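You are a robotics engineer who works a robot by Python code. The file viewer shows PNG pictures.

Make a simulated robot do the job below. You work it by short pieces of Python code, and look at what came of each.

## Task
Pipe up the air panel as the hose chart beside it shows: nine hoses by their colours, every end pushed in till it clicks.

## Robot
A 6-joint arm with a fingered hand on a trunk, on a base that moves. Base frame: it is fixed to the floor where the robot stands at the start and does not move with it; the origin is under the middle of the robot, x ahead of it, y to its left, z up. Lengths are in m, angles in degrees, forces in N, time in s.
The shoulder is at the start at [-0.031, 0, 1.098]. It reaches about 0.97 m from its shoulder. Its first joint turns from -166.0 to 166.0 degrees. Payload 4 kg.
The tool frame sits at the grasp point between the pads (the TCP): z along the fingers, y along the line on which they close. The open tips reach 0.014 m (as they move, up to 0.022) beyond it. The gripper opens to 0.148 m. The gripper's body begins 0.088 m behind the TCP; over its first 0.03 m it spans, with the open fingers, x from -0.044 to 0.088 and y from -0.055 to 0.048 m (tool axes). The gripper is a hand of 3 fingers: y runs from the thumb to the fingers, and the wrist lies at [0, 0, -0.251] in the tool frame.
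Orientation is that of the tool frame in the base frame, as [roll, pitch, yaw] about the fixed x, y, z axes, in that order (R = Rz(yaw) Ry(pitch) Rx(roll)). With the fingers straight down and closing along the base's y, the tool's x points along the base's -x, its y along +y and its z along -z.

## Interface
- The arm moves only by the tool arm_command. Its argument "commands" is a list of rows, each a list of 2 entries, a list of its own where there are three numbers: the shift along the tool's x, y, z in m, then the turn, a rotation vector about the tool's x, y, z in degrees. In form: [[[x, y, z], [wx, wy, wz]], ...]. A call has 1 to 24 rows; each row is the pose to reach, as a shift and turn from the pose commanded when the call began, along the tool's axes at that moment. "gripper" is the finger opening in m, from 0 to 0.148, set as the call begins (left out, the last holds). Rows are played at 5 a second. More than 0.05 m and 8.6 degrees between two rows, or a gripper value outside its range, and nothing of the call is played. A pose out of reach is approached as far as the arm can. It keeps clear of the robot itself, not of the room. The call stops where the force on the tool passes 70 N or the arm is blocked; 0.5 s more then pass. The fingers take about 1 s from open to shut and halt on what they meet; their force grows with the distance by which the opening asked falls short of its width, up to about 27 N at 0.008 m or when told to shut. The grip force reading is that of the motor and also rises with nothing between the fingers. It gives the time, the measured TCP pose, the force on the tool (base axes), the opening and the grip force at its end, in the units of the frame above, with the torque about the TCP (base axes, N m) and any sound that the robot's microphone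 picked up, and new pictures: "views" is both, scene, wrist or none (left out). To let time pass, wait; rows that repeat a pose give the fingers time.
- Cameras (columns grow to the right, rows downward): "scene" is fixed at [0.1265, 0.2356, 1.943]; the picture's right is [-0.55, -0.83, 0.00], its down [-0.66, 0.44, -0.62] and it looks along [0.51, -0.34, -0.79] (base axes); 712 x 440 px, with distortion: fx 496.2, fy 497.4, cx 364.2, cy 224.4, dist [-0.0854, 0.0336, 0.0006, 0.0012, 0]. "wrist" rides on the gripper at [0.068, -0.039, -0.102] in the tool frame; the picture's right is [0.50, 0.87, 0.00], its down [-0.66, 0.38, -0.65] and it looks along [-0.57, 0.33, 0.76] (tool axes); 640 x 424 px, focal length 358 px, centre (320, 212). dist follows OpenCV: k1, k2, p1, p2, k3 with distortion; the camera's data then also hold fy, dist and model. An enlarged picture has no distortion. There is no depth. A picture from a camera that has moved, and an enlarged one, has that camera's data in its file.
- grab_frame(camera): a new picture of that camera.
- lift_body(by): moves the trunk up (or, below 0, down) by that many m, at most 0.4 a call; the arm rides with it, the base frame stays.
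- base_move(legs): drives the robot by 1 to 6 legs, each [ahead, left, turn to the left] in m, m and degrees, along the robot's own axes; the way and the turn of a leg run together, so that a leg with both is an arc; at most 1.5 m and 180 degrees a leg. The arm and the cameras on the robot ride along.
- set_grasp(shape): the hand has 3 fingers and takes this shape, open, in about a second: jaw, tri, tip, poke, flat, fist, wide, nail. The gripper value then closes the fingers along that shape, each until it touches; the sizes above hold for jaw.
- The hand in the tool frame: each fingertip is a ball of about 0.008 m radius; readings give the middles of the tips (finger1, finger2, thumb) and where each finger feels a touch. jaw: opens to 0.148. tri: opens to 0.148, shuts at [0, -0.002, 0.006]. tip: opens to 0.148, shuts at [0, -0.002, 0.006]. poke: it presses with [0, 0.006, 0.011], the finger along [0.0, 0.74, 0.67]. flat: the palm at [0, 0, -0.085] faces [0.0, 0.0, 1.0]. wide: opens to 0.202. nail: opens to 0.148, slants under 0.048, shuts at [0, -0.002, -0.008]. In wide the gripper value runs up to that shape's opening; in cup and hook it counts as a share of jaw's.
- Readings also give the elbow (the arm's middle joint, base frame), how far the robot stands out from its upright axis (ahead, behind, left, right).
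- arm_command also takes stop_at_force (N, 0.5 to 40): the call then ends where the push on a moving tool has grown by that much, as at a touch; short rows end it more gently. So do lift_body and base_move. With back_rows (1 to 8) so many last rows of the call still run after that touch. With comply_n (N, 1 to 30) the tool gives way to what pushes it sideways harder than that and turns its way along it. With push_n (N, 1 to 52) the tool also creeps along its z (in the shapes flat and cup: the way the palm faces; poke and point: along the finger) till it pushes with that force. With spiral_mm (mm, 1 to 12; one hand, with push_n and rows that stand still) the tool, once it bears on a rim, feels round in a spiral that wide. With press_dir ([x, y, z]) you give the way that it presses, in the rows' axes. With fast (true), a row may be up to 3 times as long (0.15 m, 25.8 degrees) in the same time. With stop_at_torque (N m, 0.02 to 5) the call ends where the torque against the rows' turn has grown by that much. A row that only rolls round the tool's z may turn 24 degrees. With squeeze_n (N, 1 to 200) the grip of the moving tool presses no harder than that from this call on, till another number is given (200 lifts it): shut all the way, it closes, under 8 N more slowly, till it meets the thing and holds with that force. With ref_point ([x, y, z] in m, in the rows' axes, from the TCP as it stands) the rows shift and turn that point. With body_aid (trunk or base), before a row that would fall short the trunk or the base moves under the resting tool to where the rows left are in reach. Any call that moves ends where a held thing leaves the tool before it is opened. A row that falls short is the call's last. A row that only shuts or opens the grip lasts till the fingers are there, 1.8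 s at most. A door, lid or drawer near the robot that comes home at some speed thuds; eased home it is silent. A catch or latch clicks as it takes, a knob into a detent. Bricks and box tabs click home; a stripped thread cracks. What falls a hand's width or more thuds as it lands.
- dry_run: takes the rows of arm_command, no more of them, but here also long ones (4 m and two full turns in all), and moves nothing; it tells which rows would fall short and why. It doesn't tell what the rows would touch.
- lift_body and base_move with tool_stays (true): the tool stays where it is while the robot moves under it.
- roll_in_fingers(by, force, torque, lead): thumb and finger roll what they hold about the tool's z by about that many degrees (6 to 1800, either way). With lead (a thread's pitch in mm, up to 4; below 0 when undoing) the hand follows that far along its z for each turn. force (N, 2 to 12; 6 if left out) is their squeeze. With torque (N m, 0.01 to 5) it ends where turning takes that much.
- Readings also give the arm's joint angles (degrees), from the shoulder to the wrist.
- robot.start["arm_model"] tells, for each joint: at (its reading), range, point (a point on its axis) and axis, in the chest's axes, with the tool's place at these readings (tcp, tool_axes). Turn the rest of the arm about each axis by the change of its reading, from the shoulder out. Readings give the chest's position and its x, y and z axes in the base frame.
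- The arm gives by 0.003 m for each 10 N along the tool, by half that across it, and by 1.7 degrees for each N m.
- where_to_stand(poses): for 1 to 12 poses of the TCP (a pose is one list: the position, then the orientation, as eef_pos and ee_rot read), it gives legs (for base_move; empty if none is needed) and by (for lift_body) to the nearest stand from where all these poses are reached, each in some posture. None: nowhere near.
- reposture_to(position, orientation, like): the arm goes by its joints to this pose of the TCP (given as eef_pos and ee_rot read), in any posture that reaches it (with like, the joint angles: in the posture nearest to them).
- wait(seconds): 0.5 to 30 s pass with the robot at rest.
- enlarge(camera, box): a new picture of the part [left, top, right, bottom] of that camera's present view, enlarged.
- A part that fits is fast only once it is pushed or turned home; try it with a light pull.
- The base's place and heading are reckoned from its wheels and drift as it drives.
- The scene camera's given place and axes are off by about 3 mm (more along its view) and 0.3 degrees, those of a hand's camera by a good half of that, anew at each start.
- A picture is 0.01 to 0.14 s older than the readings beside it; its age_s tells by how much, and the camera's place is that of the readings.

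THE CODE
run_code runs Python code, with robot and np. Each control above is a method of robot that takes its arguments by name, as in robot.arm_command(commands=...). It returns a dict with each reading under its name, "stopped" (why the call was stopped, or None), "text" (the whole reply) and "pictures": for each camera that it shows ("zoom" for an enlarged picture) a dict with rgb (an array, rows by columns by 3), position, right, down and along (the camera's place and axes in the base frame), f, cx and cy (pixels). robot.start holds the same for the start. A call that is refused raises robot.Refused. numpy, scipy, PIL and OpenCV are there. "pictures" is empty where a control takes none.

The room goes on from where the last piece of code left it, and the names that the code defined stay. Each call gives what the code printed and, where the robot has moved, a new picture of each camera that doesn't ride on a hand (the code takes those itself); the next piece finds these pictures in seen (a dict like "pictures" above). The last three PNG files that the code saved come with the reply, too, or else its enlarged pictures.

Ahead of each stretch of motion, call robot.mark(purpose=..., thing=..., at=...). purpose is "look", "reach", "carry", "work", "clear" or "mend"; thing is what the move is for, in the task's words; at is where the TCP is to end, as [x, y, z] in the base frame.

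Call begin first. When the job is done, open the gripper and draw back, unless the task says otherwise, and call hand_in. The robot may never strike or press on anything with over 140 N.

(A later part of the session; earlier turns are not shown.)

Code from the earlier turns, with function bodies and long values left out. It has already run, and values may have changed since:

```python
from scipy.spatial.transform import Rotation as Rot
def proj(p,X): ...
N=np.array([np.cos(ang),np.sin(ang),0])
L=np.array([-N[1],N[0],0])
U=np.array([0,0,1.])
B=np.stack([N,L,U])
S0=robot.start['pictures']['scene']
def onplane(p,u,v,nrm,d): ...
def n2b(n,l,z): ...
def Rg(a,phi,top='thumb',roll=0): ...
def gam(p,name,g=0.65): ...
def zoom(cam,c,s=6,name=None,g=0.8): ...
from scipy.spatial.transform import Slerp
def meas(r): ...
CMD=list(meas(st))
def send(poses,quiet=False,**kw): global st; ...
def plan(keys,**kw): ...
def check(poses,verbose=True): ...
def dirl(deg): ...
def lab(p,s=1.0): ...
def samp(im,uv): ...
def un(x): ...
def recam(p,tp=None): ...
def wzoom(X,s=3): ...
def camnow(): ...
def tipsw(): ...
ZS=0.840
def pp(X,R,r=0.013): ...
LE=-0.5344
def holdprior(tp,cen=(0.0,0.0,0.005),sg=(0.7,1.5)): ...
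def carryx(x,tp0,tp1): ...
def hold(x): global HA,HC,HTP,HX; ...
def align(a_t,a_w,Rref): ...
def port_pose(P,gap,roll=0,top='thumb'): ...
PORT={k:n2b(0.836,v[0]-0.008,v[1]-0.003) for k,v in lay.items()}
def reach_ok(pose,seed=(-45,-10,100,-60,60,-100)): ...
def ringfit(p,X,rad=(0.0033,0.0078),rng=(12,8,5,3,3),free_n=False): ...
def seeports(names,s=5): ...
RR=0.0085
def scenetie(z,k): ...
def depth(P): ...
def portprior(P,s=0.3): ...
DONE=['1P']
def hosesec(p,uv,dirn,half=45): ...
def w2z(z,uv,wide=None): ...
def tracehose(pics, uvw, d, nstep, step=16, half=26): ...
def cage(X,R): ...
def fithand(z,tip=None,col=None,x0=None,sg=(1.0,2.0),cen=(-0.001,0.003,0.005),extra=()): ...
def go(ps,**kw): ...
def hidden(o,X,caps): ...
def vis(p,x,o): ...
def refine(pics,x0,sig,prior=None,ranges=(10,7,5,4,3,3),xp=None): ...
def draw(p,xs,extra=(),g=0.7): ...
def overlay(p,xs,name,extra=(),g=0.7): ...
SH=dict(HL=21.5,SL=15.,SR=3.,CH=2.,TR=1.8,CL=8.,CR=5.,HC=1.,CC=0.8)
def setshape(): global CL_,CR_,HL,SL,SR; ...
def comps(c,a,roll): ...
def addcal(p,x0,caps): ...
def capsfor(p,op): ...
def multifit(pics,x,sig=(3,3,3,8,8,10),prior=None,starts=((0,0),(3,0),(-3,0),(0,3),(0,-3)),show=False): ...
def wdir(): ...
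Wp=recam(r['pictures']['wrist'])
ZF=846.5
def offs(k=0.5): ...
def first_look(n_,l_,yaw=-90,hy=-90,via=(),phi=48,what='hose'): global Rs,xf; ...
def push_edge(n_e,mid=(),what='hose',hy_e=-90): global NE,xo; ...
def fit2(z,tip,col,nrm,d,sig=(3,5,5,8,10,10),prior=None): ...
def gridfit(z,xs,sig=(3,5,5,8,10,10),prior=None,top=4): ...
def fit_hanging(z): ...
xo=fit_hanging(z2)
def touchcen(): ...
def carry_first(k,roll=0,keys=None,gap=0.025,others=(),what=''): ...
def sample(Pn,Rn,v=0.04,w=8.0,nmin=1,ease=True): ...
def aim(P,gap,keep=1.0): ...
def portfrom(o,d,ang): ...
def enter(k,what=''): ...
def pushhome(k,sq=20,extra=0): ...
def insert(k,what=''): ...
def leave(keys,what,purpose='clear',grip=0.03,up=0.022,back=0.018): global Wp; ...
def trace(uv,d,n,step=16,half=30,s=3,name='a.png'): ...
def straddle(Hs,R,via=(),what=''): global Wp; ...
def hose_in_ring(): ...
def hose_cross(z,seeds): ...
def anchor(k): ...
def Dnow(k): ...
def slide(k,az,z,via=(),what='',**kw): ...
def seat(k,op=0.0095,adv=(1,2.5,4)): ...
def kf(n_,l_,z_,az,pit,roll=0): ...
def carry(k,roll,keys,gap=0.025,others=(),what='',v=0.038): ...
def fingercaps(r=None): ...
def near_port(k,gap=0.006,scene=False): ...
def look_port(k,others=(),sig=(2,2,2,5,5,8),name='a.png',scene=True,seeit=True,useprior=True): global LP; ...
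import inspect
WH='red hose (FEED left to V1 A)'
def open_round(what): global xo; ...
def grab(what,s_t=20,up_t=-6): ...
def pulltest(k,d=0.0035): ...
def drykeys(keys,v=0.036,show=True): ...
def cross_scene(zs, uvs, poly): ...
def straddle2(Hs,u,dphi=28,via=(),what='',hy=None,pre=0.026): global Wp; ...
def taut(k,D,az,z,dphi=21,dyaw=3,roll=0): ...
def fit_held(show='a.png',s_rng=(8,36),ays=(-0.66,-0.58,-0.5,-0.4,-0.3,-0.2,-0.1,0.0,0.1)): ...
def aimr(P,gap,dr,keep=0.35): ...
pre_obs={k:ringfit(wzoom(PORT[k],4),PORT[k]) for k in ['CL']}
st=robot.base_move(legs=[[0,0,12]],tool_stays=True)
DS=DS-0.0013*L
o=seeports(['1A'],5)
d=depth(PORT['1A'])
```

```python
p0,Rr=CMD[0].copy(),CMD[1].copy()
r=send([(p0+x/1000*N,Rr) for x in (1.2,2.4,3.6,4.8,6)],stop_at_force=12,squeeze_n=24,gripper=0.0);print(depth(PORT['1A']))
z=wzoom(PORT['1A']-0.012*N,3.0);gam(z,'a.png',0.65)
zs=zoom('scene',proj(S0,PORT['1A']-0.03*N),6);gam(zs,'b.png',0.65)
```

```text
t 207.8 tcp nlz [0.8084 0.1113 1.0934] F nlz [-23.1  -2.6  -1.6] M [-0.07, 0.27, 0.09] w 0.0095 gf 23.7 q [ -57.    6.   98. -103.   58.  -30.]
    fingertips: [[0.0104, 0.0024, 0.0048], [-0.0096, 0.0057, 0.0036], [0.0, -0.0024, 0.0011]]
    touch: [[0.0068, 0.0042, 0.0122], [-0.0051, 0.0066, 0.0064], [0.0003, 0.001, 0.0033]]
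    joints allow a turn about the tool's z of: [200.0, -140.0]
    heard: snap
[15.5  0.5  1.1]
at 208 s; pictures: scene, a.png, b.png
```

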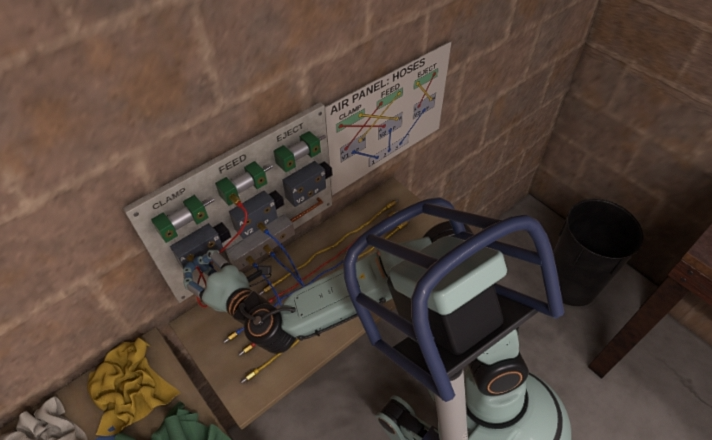

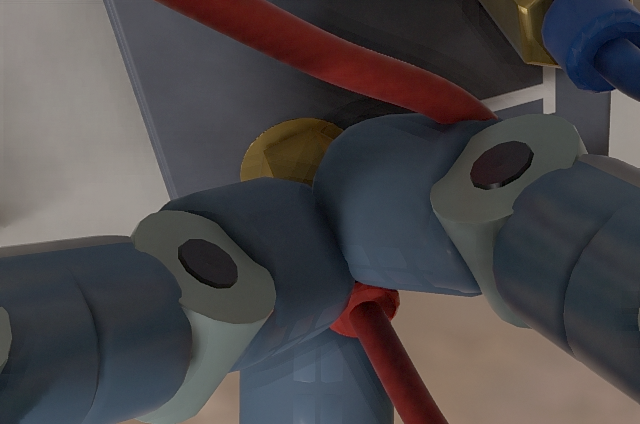

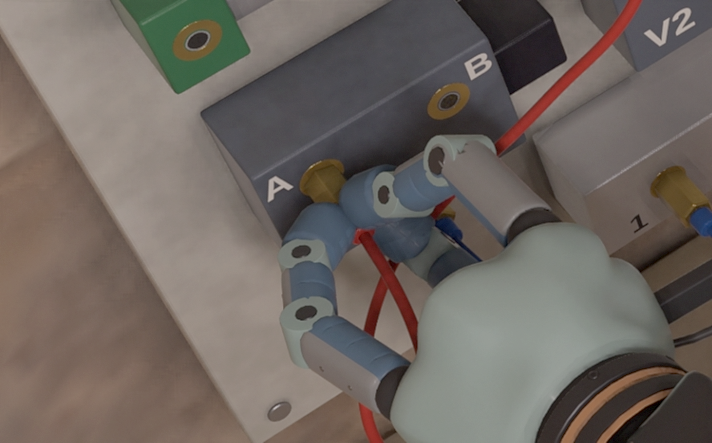

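```python
pulltest('1A');DONE.append('1A')
def pushhome(k,sq=22,extra=3.5):
    P=PORT[k];d=depth(P);p0,Rr=CMD[0]-0.6*(d[1]*L+d[2]*U)/1000,CMD[1].copy()
    tot=14.3-d[0]+7.5+extra
    r=send([(p0+x/1000*N,Rr) for x in np.linspace(1.5,tot,10)],stop_at_force=28,squeeze_n=sq,gripper=0.0);print('tip',depth(P))
    return 'snap' in r['text']
k1=(CMD[0]-0.022*N+0.02*wdir(),CMD[1])
keys=[(n2b(0.735,0.065,1.15),Rg(dirl(4),18,'thumb',32)),(n2b(0.71,-0.10,1.17),Rg(dirl(-15),26,'thumb',14)),(n2b(0.72,-0.27,1.07),Rg(dirl(-50),42))]
drykeys([k1]+keys)
```

```text
pull: F [10.3  2.1  1.3] tip [13.3  0.1 -0.8] None
15 [-32. -19. 106. -56.  82. -85.] minJ1 -66 maxJ6 82 every row is in reach
at 209 s; pictures: scene, a.png
```

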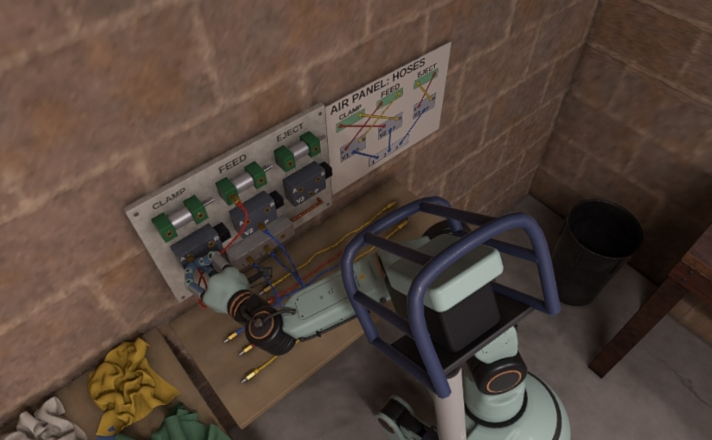

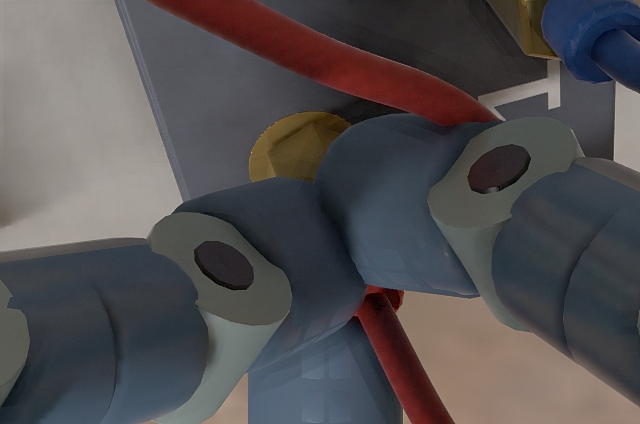

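```python
def pulltest(k,d=0.0042):
    P=PORT[k];t,R=meas(st);pb=CMD[0]-N*((CMD[0]-t)@N)
    robot.mark(purpose='work',thing='light pull to check the end',at=t.tolist())
    r=send([(pb+0.001*N,CMD[1]),(pb-d*N,CMD[1]),(pb-d*N,CMD[1])],quiet=True)
    print('pull: F',np.round(B@np.array(r.get('mean force',r['ft_force'])),1),'tip',depth(P),r.get('heard'))
    z=wzoom(P-0.012*N,3.0);gam(z,'a.png',0.65)
r=leave(keys,WH,up=0.02,back=0.022)
zs=zoom('scene',proj(S0,n2b(0.74,0.03,1.06)),3.0);gam(zs,'b.png',0.7)
```

```text
rows 16 qend [-32. -19. 106. -56.  82. -85.] margin [98. 59. 39. 60. 33. 86.] min|J6| 56 max step [ 7.  6.  3.  6.  6. 12.] err 0.0 body max n 0.726 min z 1.06
t 213.9 tcp nlz [ 0.7216 -0.2675  1.0721] F nlz [-0.2  0.8 -0.1] M [0.02, -0.02, 0.02] w 0.0298 gf 0.0 q [-32. -18. 106. -56.  82. -85.]
    fingertips: [[0.0205, 0.0106, 0.0059], [-0.0204, 0.0125, 0.0062], [0.0, -0.0237, 0.0057]]
    joints allow a turn about the tool's z of: [250.0, -80.0]
meas-cmd mm [1.6 2.5 2.1] deg [-0.23 -0.19  0.16]
at 214 s; pictures: scene, w.png, b.png
```

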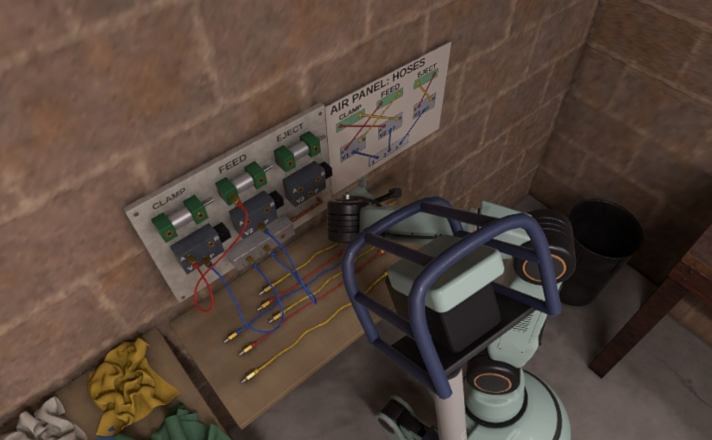

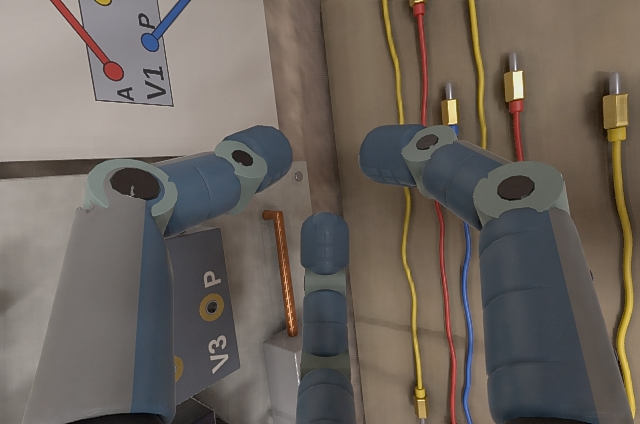

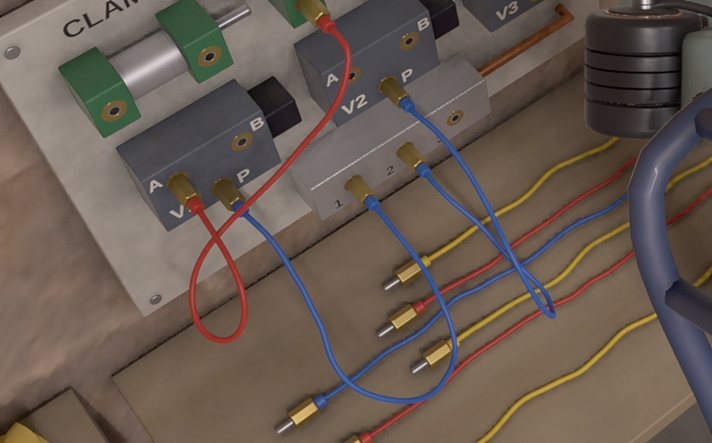

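```python
WH='red hose (V2 A to CLAMP left)'
first_look(781,-440,hy=-73,via=[(n2b(0.752,-0.345,0.965),Rg(dirl(-64),46))],what=WH)
```

```text
rows 8 qend [ -5.   0. 111. -51.  61. -69.] margin [132.  66.  36. 108.  33.  87.] min|J6| 61 max step [6. 4. 2. 2. 4. 3.] err 0.0 body max n 0.804 min z 0.919
t 216.0 tcp nlz [ 0.7749 -0.3822  0.8868] F nlz [-0.  -0.2 -0.4] M [0.0, -0.03, 0.01] w 0.0118 gf 0.1 q [ -5.   0. 111. -51.  62. -69.]
    fingertips: [[0.012, 0.0073, 0.0068], [-0.012, 0.0068, 0.0054], [0.0001, -0.0139, 0.0055]]
    joints allow a turn about the tool's z of: [240.0, -100.0]
meas-cmd mm [-0.4 -0.6  1.2] deg [-0.28  0.23  0.17]
8.2 [ 778.4 -438.8  846.5  -90.1   -0.    30.1] 0.053
at 216 s; pictures: scene, w.png, a.png
```

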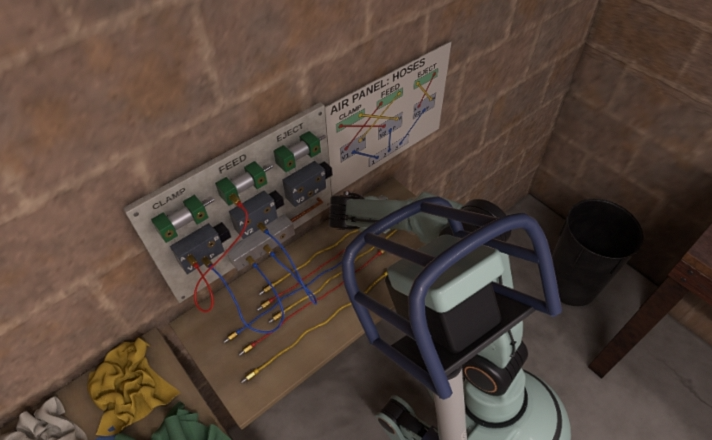

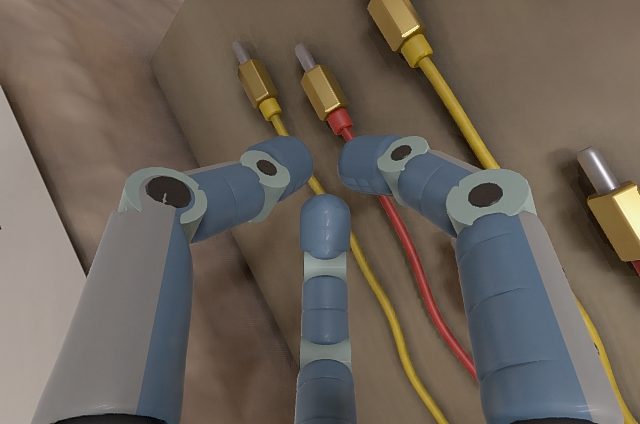

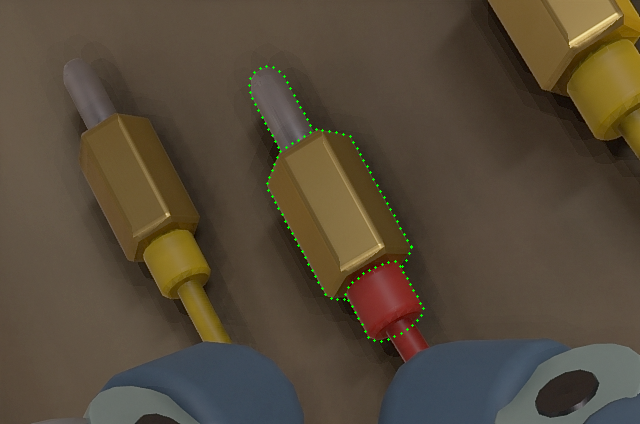

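```python
for uv in [(247,62),(385,-2),(610,195)]:
    print(uv,np.round(B@onplane(Wp,*uv,U,ZF/1000)*1000,1))
z=recam(zoom('wrist',(175,45),5));gam(z,'a.png',0.6)
```

```text
(247, 62) [1020.9 -434.3  846.5]
(385, -2) [ 810.5 -432.2  846.5]
(610, 195) [ 650.3 -235.4  846.5]
at 216 s; pictures: a.png
```

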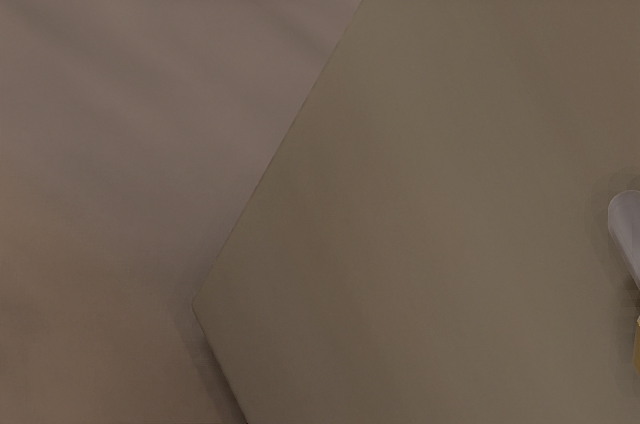

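```python
cam=camnow()
for uv in [(247,62),(385,-2),(610,195)]:
    print(uv,np.round(B@onplane(cam,*uv,U,ZF/1000)*1000,1))
im=lab(z,1.5)
for v in (20,80,140,200,260):
    u0=360-(v/300)*165;us=np.arange(u0-20,u0+20,0.5);pr=samp(im,np.c_[us,np.full_like(us,v)]);g=np.linalg.norm(pr[8:,1:]-pr[:-8,1:],axis=1);u=us[g.argmax()+4]
    print(v,u,np.round(B@onplane(z,u,v,U,ZS)*1000,1))
print(LE)
```

```text
(247, 62) [ 809.8 -469.6  846.5]
(385, -2) [ 735.  -439.7  846.5]
(610, 195) [ 706.5 -337.2  846.5]
20 349.0 [ 839.8 -534.3  840. ]
80 316.0 [ 849.5 -534.2  840. ]
140 282.0 [ 859.9 -534.3  840. ]
200 248.0 [ 871.  -534.4  840. ]
260 214.0 [ 882.6 -534.4  840. ]
-0.5344
at 216 s; pictures: none, as the robot has not moved
```

```python
print(SH)
t,R=meas(st)
for cp in fingercaps(z) if 'p' in inspect.signature(fingercaps).parameters else []:
    print([np.round(np.array(q)*1000,1) for q in cp])
```

```text
{'HL': 22.81722339460433, 'SL': 14.571390391421286, 'SR': 3.0094331514395236, 'CH': 1.9118387612333563, 'TR': 2.1332554131194885, 'CL': 8.597594510459354, 'CR': 4.727473722112268, 'HC': 1.315220707237384, 'CC': 0.8}
at 216 s; pictures: none, as the robot has not moved
```

```python
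def segd(a,b,c,d):
    s=np.linspace(0,1,25)[:,None];return np.linalg.norm((a+s*(b-a))[:,None]-(c+s*(d-c))[None],axis=2).min()
def clear(p,R,obs,op=0.0095):
    cs=capsfor(dict(tcp=(p,R)),op);return [round(1000*min(segd(a,b,c,d)-r-rr for a,b,r in cs),1) for c,d,rr in obs]
def fitobs(n_,l_): return [(n2b(n_,l_,0.8465),n2b(n_,l_+0.023,0.8465),0.0075),(n2b(n_,l_+0.023,0.844),n2b(n_,l_+0.2,0.8425),0.0025)]
obs_=fitobs(0.810,-0.470)+fitobs(0.735,-0.440)
for hy in (-73,-80):
  for l_ in (-0.396,-0.42,-0.44,-0.46,-0.48,-0.50):
    p,R=pp(n2b(0.778,l_,0.8503),Rg(dirl(hy),48),0.0131);print(hy,l_,clear(p,R,obs_))
```

```text
-73 -0.396 [np.float64(32.8), np.float64(9.4), np.float64(18.2), np.float64(9.1)]
-73 -0.42 [np.float64(18.3), np.float64(9.3), np.float64(3.9), np.float64(9.1)]
-73 -0.44 [np.float64(7.1), np.float64(9.1), np.float64(1.7), np.float64(10.0)]
-73 -0.46 [np.float64(3.0), np.float64(9.2), np.float64(2.1), np.float64(18.5)]
-73 -0.48 [np.float64(2.2), np.float64(10.3), np.float64(10.1), np.float64(31.0)]
-73 -0.5 [np.float64(2.9), np.float64(15.5), np.float64(22.1), np.float64(46.7)]
-80 -0.396 [np.float64(33.4), np.float64(7.7), np.float64(19.8), np.float64(10.2)]
-80 -0.42 [np.float64(19.1), np.float64(7.8), np.float64(6.2), np.float64(10.0)]
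-80 -0.44 [np.float64(6.2), np.float64(7.4), np.float64(2.8), np.float64(10.1)]
-80 -0.46 [np.float64(1.2), np.float64(7.2), np.float64(2.8), np.float64(15.9)]
-80 -0.48 [np.float64(0.3), np.float64(9.0), np.float64(7.8), np.float64(26.4)]
-80 -0.5 [np.float64(1.3), np.float64(15.0), np.float64(17.5), np.float64(41.8)]
at 216 s; pictures: none, as the robot has not moved
```

```python
z2=push_edge(0.770,mid=[(0.778,-0.458,-75),(0.774,-0.49,-81)],what=WH)
```

```text
rows 17 qend [  37.   16.   89.    4.   62. -123.] margin [127.  84.  34. 111.  53.  49.] min|J6| 52 max step [ 4.  2.  3. 10.  3. 10.] err 0.0 body max n 0.825 min z 0.891
t 219.9 tcp nlz [ 0.7703 -0.5628  0.8326] F nlz [ 0.9 -0.3 -1.3] M [0.02, 0.0, -0.02] w 0.009 gf 0.1 q [  37.   16.   89.    5.   62. -123.]
    fingertips: [[0.0114, 0.0082, 0.0063], [-0.0124, 0.0085, 0.0068], [-0.0002, -0.0132, 0.006]]
    touch: [-, [-0.0268, 0.0252, -0.0103], -]
    joints allow a turn about the tool's z of: [290.0, -50.0]
tips nlz mm [[758.9, -555.2, 825.5], [782.7, -555.0, 825.2], [770.5, -576.5, 827.8]]
meas-cmd mm [ 0.1 -0.2  1.8] deg [-0.   -0.3  -0.04]
at 220 s; pictures: scene, b.png
```

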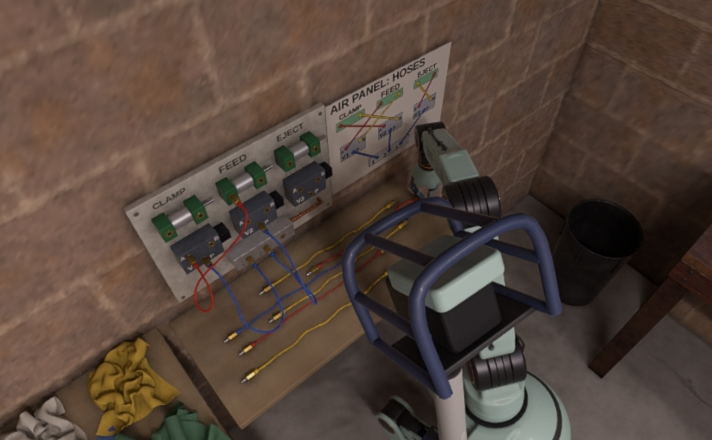

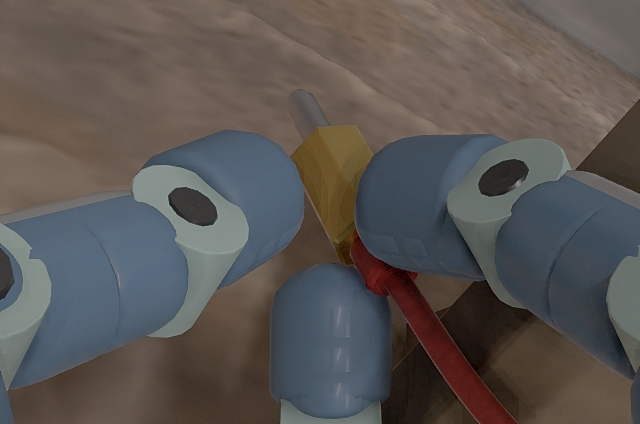

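```python
open_round(WH)
```

```text
t 220.7 tcp nlz [ 0.7703 -0.5642  0.8285] F nlz [-0.  -0.3 -0.2] M [0.03, 0.0, 0.0] w 0.0191 gf 0.0 q [  38.   17.   87.    7.   64. -125.]
    fingertips: [[0.0158, 0.0088, 0.0064], [-0.016, 0.0083, 0.0066], [-0.0002, -0.0179, 0.0062]]
    touch: [-, [-0.0324, 0.0269, -0.013], -]
    joints allow a turn about the tool's z of: [290.0, -40.0]
meas-cmd mm [0.3 0.6 1.6] deg [-0.2   0.2  -0.14]
grid 1.7 [ 771.9 -578.   804.   -93.9  -43.9   -5.2] [0.4 0.2 0.7 0.7 0.8 1.3] 0.044
tips (s,side,up) mm [[27.6, -18.9, -1.8], [28.5, 12.9, -3.1], [10.0, -1.2, 16.7]]
s20 (n,x,z) [772.9  29.3 -22.1]
at 221 s; pictures: scene, a.png
```

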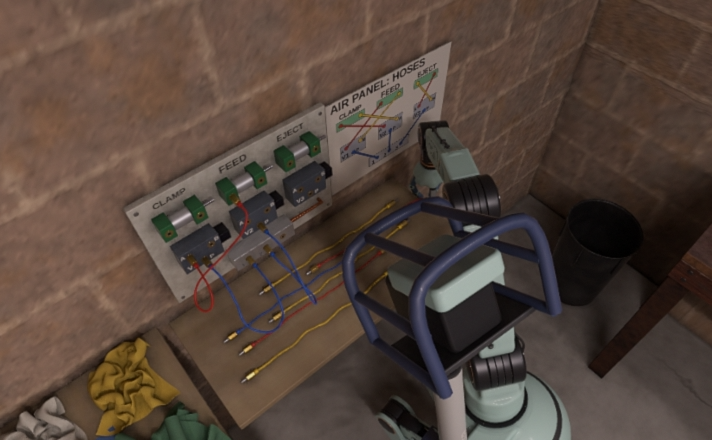

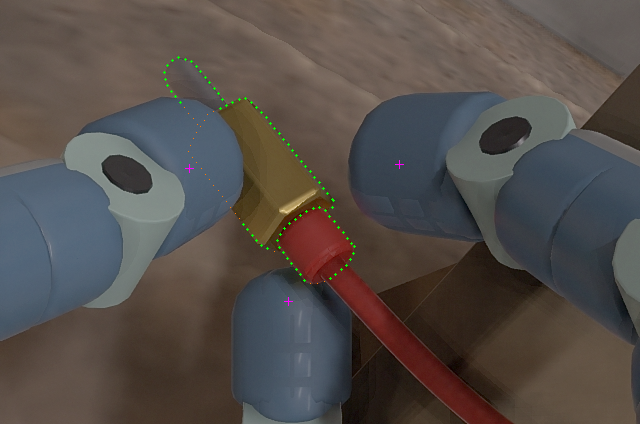

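```python
def grab(what,s_t=20.5,up_t=-6):
    c,a,_=un(xo);T=tipsw();w=np.cross(np.cross(a,U),a);w/=np.linalg.norm(w);s=np.cross(w,a)
    m=(T[0]+T[1])/2;goal=c-s_t/1000*a+up_t/1000*w;d=goal-m
    print('shift nlz',np.round(B@d*1000,1))
    if np.linalg.norm(d)>0.013: print('too far');return
    robot.mark(purpose='reach',thing=what,at=(CMD[0]+d).tolist())
    send(plan([(CMD[0]+d,CMD[1])],v=0.004,ease=False),quiet=True)
    r=send([tuple(CMD)]*2,gripper=0.0,squeeze_n=10)
    if r['gripper_width']<0.003: print('EMPTY?');wz=wzoom(n2b(NE,-0.56,0.818),2.4);gam(wz,'a.png',0.65);return
    dn=np.clip(0.70-NE,-0.02,0.025)*N
    robot.mark(purpose='carry',thing=what,at=(CMD[0]+0.07*U+dn).tolist())
    send(plan([(CMD[0]+0.025*U-0.002*L,CMD[1]),(CMD[0]+0.07*U+dn,Rg(-L,80))],v=0.025))
    return fit_held(ays=(-0.66,-0.58,-0.5,-0.4,-0.3,-0.2))
x=grab(WH)
keys=[(n2b(0.725,-0.54,1.08),Rg(dirl(-80),60)),(n2b(0.715,-0.47,1.225),Rg(dirl(-62),45)),(n2b(0.74,-0.23,1.185),Rg(dirl(-22),34,'thumb',-8))]
drykeys(keys+[port_pose(PORT['2A'],0.025,-15),port_pose(PORT['2A'],-0.018,-15)])
```

```text
shift nlz [ 2.8 -3.2 -7.8]
t 223.0 tcp nlz [ 0.773  -0.566   0.8202] F nlz [ 0.4 -0.2 -0.3] M [0.0, 0.02, 0.0] w 0.0111 gf 10.2 q [  38.   18.   87.    7.   63. -125.]
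    mean force: [0.05, -0.02, 0.47]
    fingertips: [[0.0102, 0.0062, 0.0048], [-0.0122, 0.0075, 0.0055], [0.0002, -0.0098, 0.0055]]
    touch: [[0.0074, 0.0036, 0.0037], [-0.008, 0.0035, 0.0042], [-0.0006, -0.0054, 0.0069]]
    joints allow a turn about the tool's z of: [290.0, -40.0]
t 224.4 tcp nlz [ 0.7524 -0.5647  0.8926] F nlz [ 0.3  0.5 -0.9] M [0.0, 0.02, 0.03] w 0.0112 gf 10.0 q [  37.   10.   88.   -0.   66. -120.]
    fingertips: [[0.0111, 0.0068, 0.006], [-0.0122, 0.0075, 0.0055], [0.0002, -0.0098, 0.0055]]
    touch: [[0.0077, 0.0039, 0.0039], [-0.0083, 0.0051, 0.004], [-0.0005, -0.0043, 0.0073]]
    joints allow a turn about the tool's z of: [290.0, -50.0]
centre [-0.0013  0.0037  0.005 ]
grid 2.25 [ 754.9 -571.2  872.1  -89.9  -56.1   31.7] [0.4 0.2 0.8 0.8 0.5 3.6] 0.054
front [-2.5 -2.8 21.3] tip [-2.5 -8.7 34.7] axis [-0.002 -0.407  0.914] off 24.0
27 [ -48.   -5.  102.  -83.   59. -102.] minJ1 -55 maxJ6 81 every row is in reach
at 224 s; pictures: scene, a.png
```

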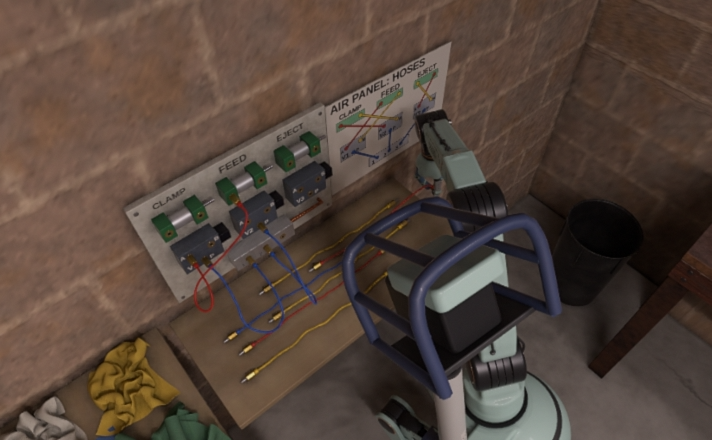

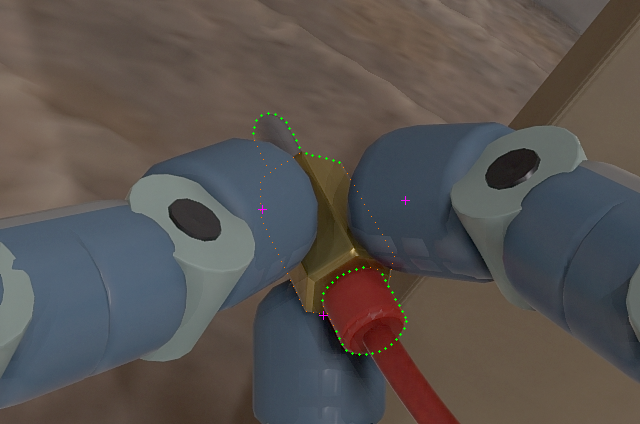

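```python
def predict(off):
    # the hex settles toward the tool's axis while it is carried
    t,R=meas(st);piv=HC+HA*(0.005-HC[2])/HA[2];o0=np.degrees(np.arccos(HA[2]))
    if o0<=off: return
    ax=np.cross(HA,[0,0,1]);Q=Rot.from_rotvec(ax/np.linalg.norm(ax)*np.radians(o0-off)).as_matrix()
    c=t+R@(piv+Q@(HC-piv));ab=B@R@Q@HA
    hold(np.r_[B@c*1000,np.degrees(np.arctan2(ab[1],ab[0])),np.degrees(np.arcsin(ab[2])),HX[5]])
predict(17)
carry('2A',-15,keys,others=[],what=WH,v=0.042)
```

```text
rows 22 qend [-54. -10. 113. -93.  63. -91.] margin [110.  59.  34.  71.  34.  43.] min|J6| 63 max step [11.  4.  5.  7.  3.  6.] err 0.0 body max n 0.804 min z 0.985
t 229.3 tcp nlz [ 0.7751 -0.0265  1.0953] F nlz [ 0.2 -0.7 -0.5] M [-0.01, -0.01, 0.06] w 0.0113 gf 10.3 q [-55. -10. 112. -93.  64. -91.]
    fingertips: [[0.0104, 0.0072, 0.0046], [-0.011, 0.0079, 0.0045], [0.0002, -0.0098, 0.0055]]
    touch: [[0.0059, 0.0041, 0.004], [-0.0071, 0.005, 0.0038], [0.0, -0.005, 0.0063]]
    joints allow a turn about the tool's z of: [260.0, -80.0]
meas-cmd mm [-1.9  4.2  1.2] deg [0.09 0.02 0.24]
2A [ 837.9  -29.6 1087.8] r 8.54 sd 0.04 48
port [ 837.6  -29.7 1088. ] tip-port [-26.7   5.1   0.9] yaw,pitch [ 1.6 -1.6] sd [0.6 0.2 0.5 0.3 0.4 2.5] e 0.048
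front [-2.9 -1.  21.8] tip [-3.4 -5.  35.8] axis [-0.032 -0.272  0.962] off 15.9
at 230 s; pictures: scene, w.png, a.png
```

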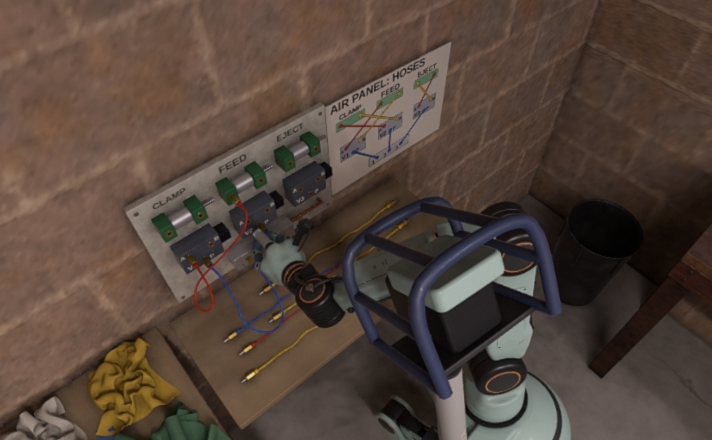

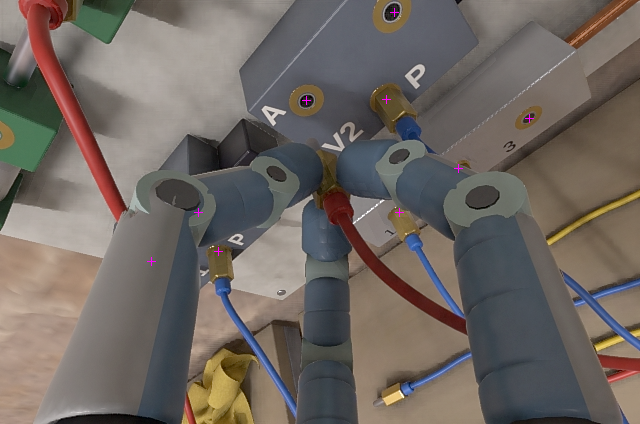

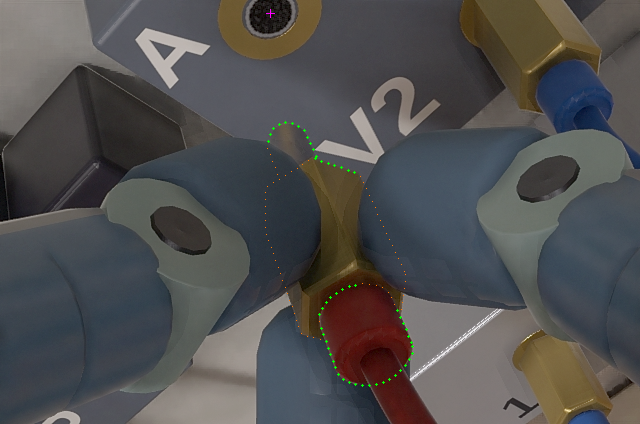

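```python
def finish(k,what,scene=False):
    look_port(k,scene=scene,seeit=False)
    if not drykeys([aim(PORT[k],0.006,0.35),aim(PORT[k],-0.022,0.35)],v=0.01,show=False): print('out of reach');return
    near_port(k,gap=0.006,scene=scene)
    import shutil;shutil.copy('a.png','b.png')
    d=depth(PORT[k]);ang=np.degrees(np.arccos((meas(st)[1]@HA)@N))
    if abs(d[1])<3.5 and abs(d[2])<3.5 and ang<6 and d[0]<-3:
        ok=insert(k,what);print(ok,DONE);return ok
    print('not inserted',d,ang)
ok=finish('2A',WH)
```

```text
port [ 837.6  -29.7 1088. ] tip-port [-26.8   5.1   0.7] yaw,pitch [ 1.6 -2.1] sd [0.5 0.2 0.4 0.3 0.4 2.4] e 0.038
front [-2.9 -1.  21.8] tip [-3.4 -4.8 35.8] axis [-0.034 -0.265  0.964] off 15.5
meas-cmd mm [-0.6  2.6 -0.1] deg [-0.04  0.37  0.04] w 0.0113 gf 10.0 F [0.3, -0.5, -0.1]
2A [ 837.6  -29.3 1087.7] r 8.48 sd 0.31 37
port fit refused
port [ 837.6  -29.7 1088. ] tip-port [-6.   0.9 -1.1] yaw,pitch [-0.4 -1.3] sd [0.5 0.2 0.4 0.3 0.4 2.4] e 0.049
front [-2.9 -0.8 21.8] tip [-3.4 -4.4 35.9] axis [-0.036 -0.248  0.968] off 14.5
entered: tip [ 2.9 -1.4  0.4] F [-1.7  0.4 -1.8] None
t 235.1 tcp nlz [ 0.8188 -0.0302  1.0945] F nlz [-21.7   1.   -2.8] M [0.0, 0.1, -0.05] w 0.0128 gf 21.8 q [-48.  -5. 109. -98.  60. -87.]
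    fingertips: [[0.0097, 0.008, 0.0043], [-0.0103, 0.0087, 0.0041], [-0.0001, -0.0079, 0.0028]]
    touch: [[0.0068, 0.007, 0.0038], [-0.0069, 0.006, 0.0047], [0.0001, -0.0026, 0.0036]]
    joints allow a turn about the tool's z of: [260.0, -80.0]
    heard: snap
tip [17.2  0.2  1.5]
pull: F [ 4.7  2.1 -2.2] tip [16.7 -0.4  0.8] None
True ['1P', 'M1', '2P', 'M2', 'FL', '1A', '2A']
at 236 s; pictures: scene, b.png, a.png
```

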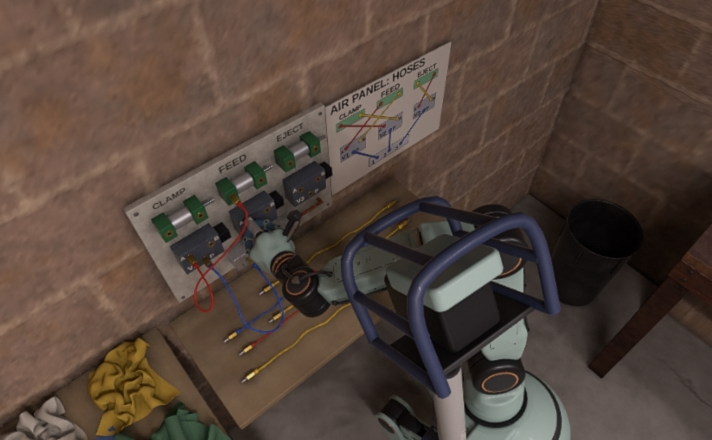

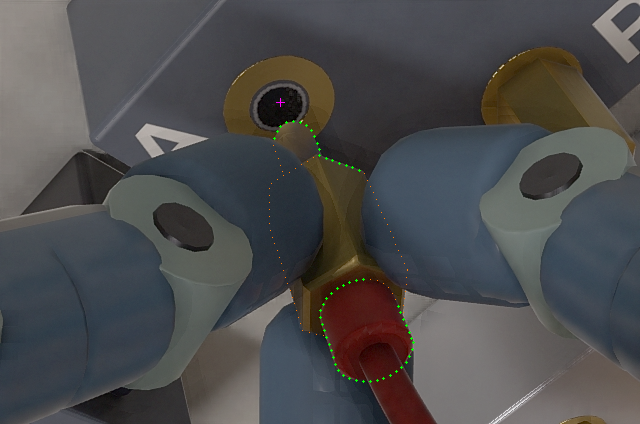

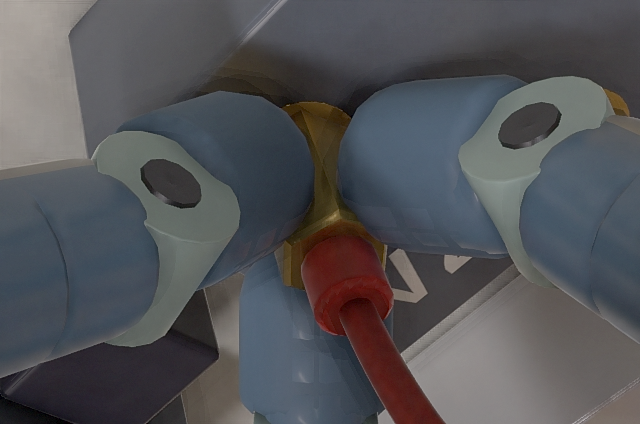

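```python
r=leave([(n2b(0.755,-0.105,1.10),Rg(dirl(-35),32,'thumb',-8)),(n2b(0.685,-0.205,0.965),Rg(dirl(-100),55))],WH,up=0.02,back=0.022)
zs=zoom('scene',proj(S0,n2b(0.69,-0.12,0.93)),5);gam(zs,'b.png',0.7)
```

```text
rows 18 qend [-29.   1.  93. -31.  99. -43.] margin [108.  76.  36.  65.  12.  82.] min|J6| 61 max step [4. 2. 4. 6. 6. 6.] err 0.0 body max n 0.765 min z 1.01
t 241.2 tcp nlz [ 0.6862 -0.2035  0.9666] F nlz [0.2 0.8 0.1] M [0.01, -0.01, 0.02] w 0.0287 gf 0.0 q [-29.   2.  92. -31.  99. -43.]
    fingertips: [[0.0199, 0.0124, 0.0058], [-0.0194, 0.0111, 0.006], [0.0, -0.0231, 0.0055]]
    joints allow a turn about the tool's z of: [210.0, -120.0]
meas-cmd mm [1.2 1.5 1.6] deg [ 0.   -0.   -0.14]
at 241 s; pictures: scene, w.png, b.png
```

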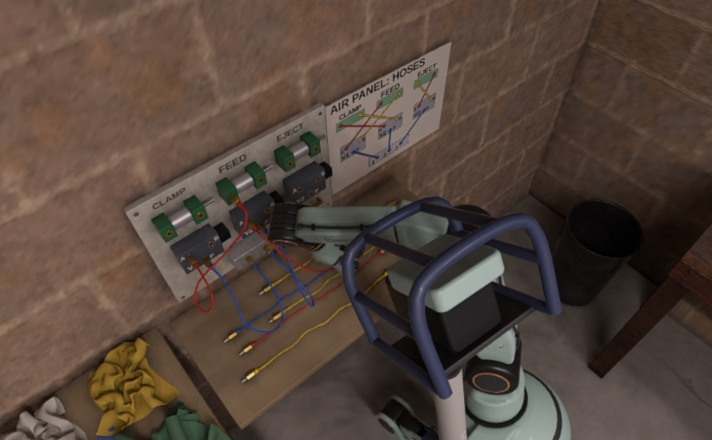

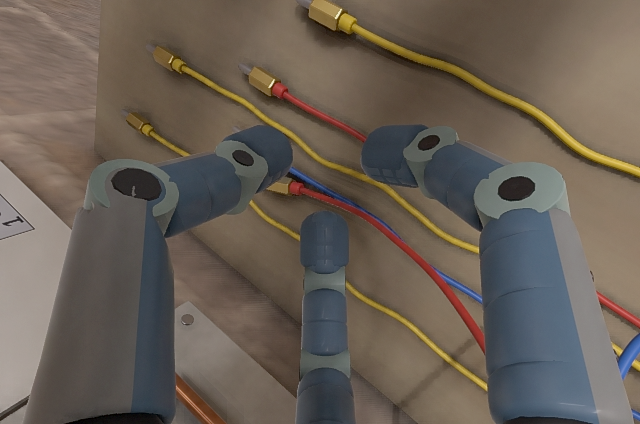

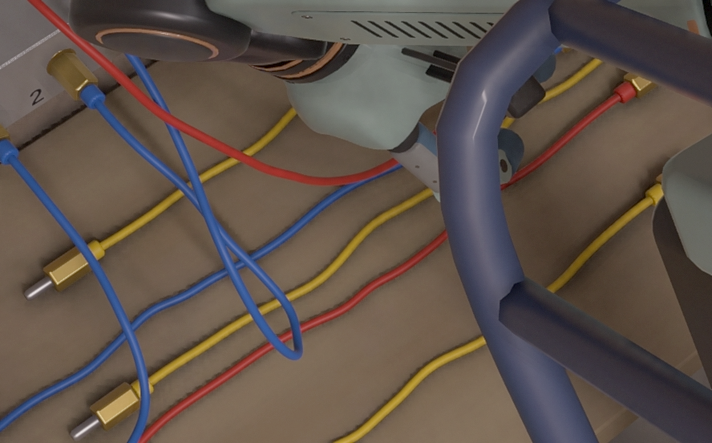

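```python
H=trace((312,192),(1,0.3),13,step=17,half=24)
zs2=dict(zs);zs2['position']=np.array(zs['position'])+DS
Hh=cross_scene(zs2,[(432,272),(455,300),(478,335)],[(160,110),(200,135),(240,155),(280,172),(320,181),(360,177),(385,166)])
```

```text
[312. 193.] [ 756.3 -249.2  859.1]
[328. 199.] [ 749.4 -234.3  864.7]
[343. 206.] [ 752.4 -224.7  854.3]
[359. 213.] [ 749.4 -212.   855.4]
[373. 222.] [ 744.5 -198.7  862.9]
[387. 232.] [ 742.5 -187.   868. ]
[400. 243.] [ 738.8 -175.8  876.3]
[413. 254.] [ 733.7 -165.8  887.2]
[425. 266.] [ 732.1 -156.8  892.7]
[437. 278.] [ 730.7 -148.6  898.9]
[448. 291.] [ 725.7 -142.1  911.3]
[458. 305.] [ 727.4 -134.8  913.6]
[467. 319.] [ 726.2 -129.   920.4]
(432, 272) [ 729.6 -152.3  898. ] 0.02
(455, 300) [ 724.6 -137.6  915.7] 0.02
(478, 335) [ 724.4 -123.5  928.8] 0.02
at 241 s; pictures: a.png
```

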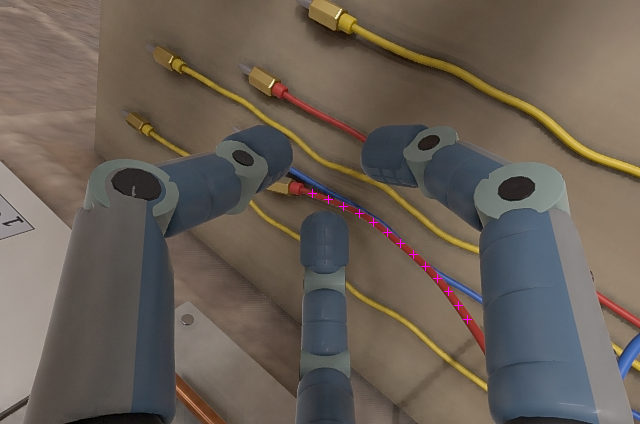

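```python
Hs=n2b(0.7335,-0.164,0.888);u=n2b(0.742,-0.187,0.868)-n2b(0.7246,-0.1376,0.9157)
sp_=cage(Hs,Rg(dirl(-75),69))
for az,z_,ro in [(-112,0.96,95),(-112,0.96,110),(-105,0.98,100),(-118,0.96,100)]:
    tt=taut('2A',0.385,az,z_,roll=ro);mid_=cage(n2b(0.705,-0.25,0.93),Slerp([0,1],Rot.from_matrix([sp_[1],tt[1]]))(0.45).as_matrix())
    ks=[sp_,mid_,tt,taut('2A',0.41,az,z_,roll=ro)];drykeys(ks);check(plan(ks[2:]))
HCk,HAk=HC.copy(),HA.copy()
for off in (10,22):
  HA=np.array([0,-np.sin(np.radians(off)),np.cos(np.radians(off))]);HC=np.array([-0.003,0.004,0.005])+0.026*HA
  for ro in (-30,-10,10,30):
    print(off,ro,end=' ');drykeys([kf(0.70,-0.2,1.15,-30,0,0),kf(0.73,0.0,1.22,15,0,ro),port_pose(PORT['CL'],0.025,ro),port_pose(PORT['CL'],-0.02,ro)])
HC,HA=HCk,HAk
```

```text
22 [-19.   1. 122. -66. 100.  61.] minJ1 -34 maxJ6 103 every row is in reach
rows 16 qend [-19.   1. 122. -66. 100.  61.] margin [128.  84.  25.  98.   9. 111.] min|J6| 97 max step [5. 2. 4. 3. 3. 8.] err 0.0 body max n 0.759 min z 0.893
24 [-19.   4. 121. -67. 104.  77.] minJ1 -35 maxJ6 107 every row is in reach
rows 18 qend [-19.   4. 121. -67. 104.  77.] margin [126.  84.  26.  97.   5.  95.] min|J6| 97 max step [5. 2. 3. 3. 2. 9.] err 0.0 body max n 0.759 min z 0.881
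22 [-16.   1. 120. -76.  97.  61.] minJ1 -35 maxJ6 101 every row is in reach
rows 16 qend [-16.   1. 120. -76.  97.  61.] margin [129.  83.  27.  88.  11. 111.] min|J6| 96 max step [5. 1. 3. 4. 3. 8.] err 0.0 body max n 0.759 min z 0.903
23 [-22.   2. 122. -60. 107.  71.] minJ1 -34 maxJ6 110 every row is in reach
rows 17 qend [-22.   2. 122. -60. 107.  71.] margin [127.  85.  25. 104.   3. 101.] min|J6| 98 max step [4. 3. 5. 3. 2. 9.] err 0.0 body max n 0.76 min z 0.888
10 -30 25 [ -63.   14.   74.  -94.   73. -119.] minJ1 -69 maxJ6 103 every row is in reach
10 -10 25 [ -62.   11.   76.  -93.   69. -100.] minJ1 -68 maxJ6 105 every row is in reach
10 10 25 [-61.   9.  80. -94.  65. -79.] minJ1 -68 maxJ6 106 every row is in reach
10 30 25 [-60.   6.  84. -96.  60. -56.] minJ1 -67 maxJ6 106 every row is in reach
22 -30 25 [ -64.   20.   56.  -82.   81. -133.] minJ1 -69 maxJ6 99 every row is in reach
22 -10 24 [ -62.   15.   62.  -78.   73. -114.] minJ1 -68 maxJ6 102 every row is in reach
22 10 24 [-60.   9.  70. -76.  64. -95.] minJ1 -67 maxJ6 104 every row is in reach
22 30 25 [-58.   4.  79. -78.  53. -72.] minJ1 -65 maxJ6 104 every row is in reach
at 241 s; pictures: scene
```

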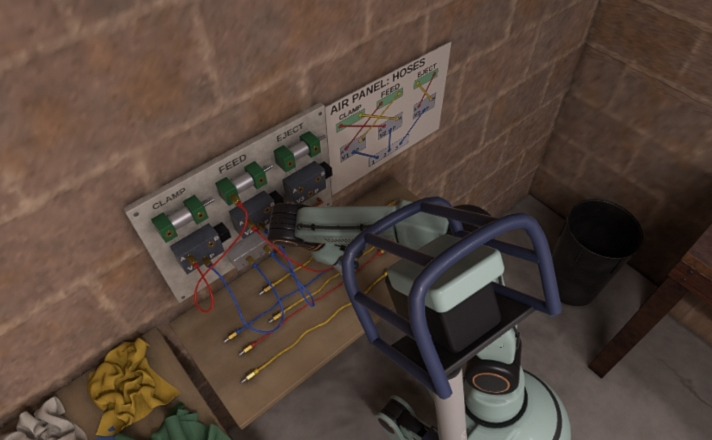

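```python
z=straddle2(Hs,u,dphi=26,hy=-77,what=WH+': its other end')
```

```text
az -71 slope 42
rows 7 qend [-27.   3.  99. -28.  75. -62.] margin [135.  84.  48. 133.  16. 107.] min|J6| 75 max step [1. 1. 2. 1. 6. 7.] err 0.0 body max n 0.776 min z 0.956
t 243.0 tcp nlz [ 0.7318 -0.1591  0.8926] F nlz [-0.9 -0.3  1. ] M [0.04, 0.05, -0.02] w 0.0287 gf 0.2 q [-28.   3.  99. -28.  75. -61.]
    fingertips: [[0.0199, 0.0124, 0.0058], [-0.0194, 0.0111, 0.006], [0.0, -0.0231, 0.0055]]
    joints allow a turn about the tool's z of: [230.0, -110.0]
meas-cmd mm [-0.4  1.9  1. ] deg [-0.32 -0.07  0.16]
at 243 s; pictures: scene, w.png, a.png
```

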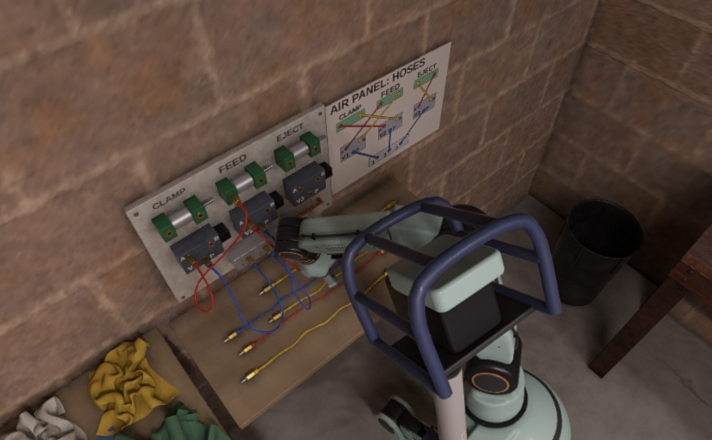

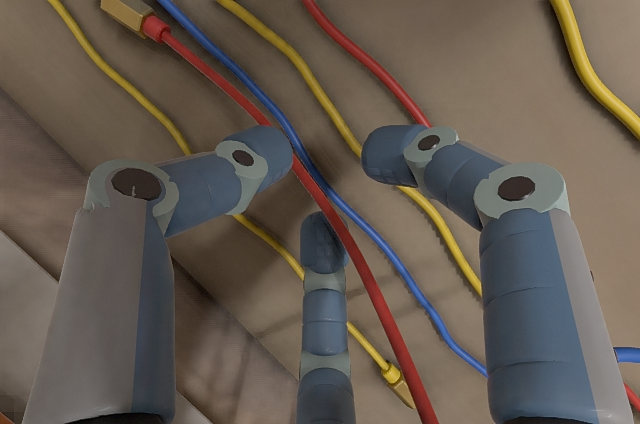

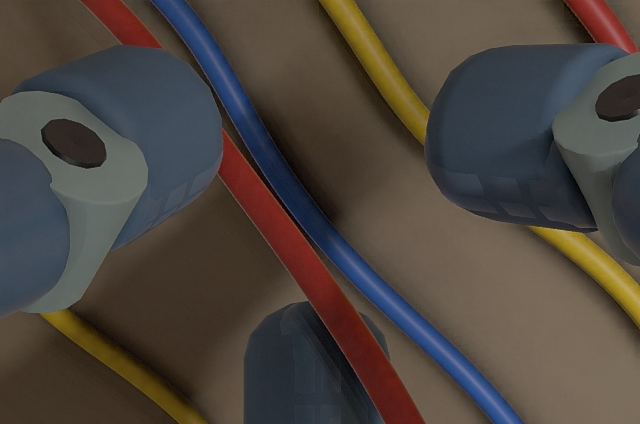

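```python
c=hose_cross(z,[((250,190),(0.65,1)),((290,248),(0.65,1)),((335,308),(0.6,1)),((385,392),(0.55,1))])
```

```text
[[ -5.1  -7.5  11.7]
 [ -5.   -1.2   3.7]
 [ -7.2   6.2  -1.5]
 [ -7.   13.1 -12.7]]
at z=6: [-5.5 -2.3] slope [ 0.09 -0.87]
at 243 s; pictures: none, as the robot has not moved
```

```python
R=CMD[1].copy();p=CMD[0]+R@np.array([-0.0052,-0.002,0]);send([(p,R)],quiet=True);send([(p,R)]*2,gripper=0.005,squeeze_n=1.5)
z=hose_in_ring();import shutil;shutil.copy('a.png','b.png')
tt=taut('2A',0.385,-105,0.98,roll=105)
sl_=Slerp([0,1],Rot.from_matrix([R,tt[1]]))
via=[cage(n2b(0.725,-0.205,0.915),sl_(0.2).as_matrix()),cage(n2b(0.715,-0.29,0.955),sl_(0.58).as_matrix())]
drykeys(via+[tt],v=0.022);check(plan(via+[tt],v=0.022));print(st['fingertips'])
```

```text
t 244.9 tcp nlz [ 0.7359 -0.1603  0.8926] F nlz [-0.  -0.4 -0.2] M [0.03, -0.05, 0.05] w 0.0061 gf 0.0 q [-27.   4.  98. -28.  76. -62.]
    mean force: [0.12, 0.01, 0.15]
    fingertips: [[0.0102, 0.0055, 0.0056], [-0.0104, 0.0052, 0.0062], [-0.0003, -0.0114, 0.0064]]
    joints allow a turn about the tool's z of: [230.0, -110.0]
18 [-19.   4. 117. -75. 101.  65.] minJ1 -33 maxJ6 101 every row is in reach
rows 18 qend [-19.   4. 117. -75. 101.  65.] margin [131.  77.  26.  89.  14. 107.] min|J6| 74 max step [2. 3. 4. 5. 2. 9.] err 0.0 body max n 0.772 min z 0.905
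[[0.0102, 0.0055, 0.0056], [-0.0104, 0.0052, 0.0062], [-0.0003, -0.0114, 0.0064]]
at 245 s; pictures: scene, a.png, b.png
```

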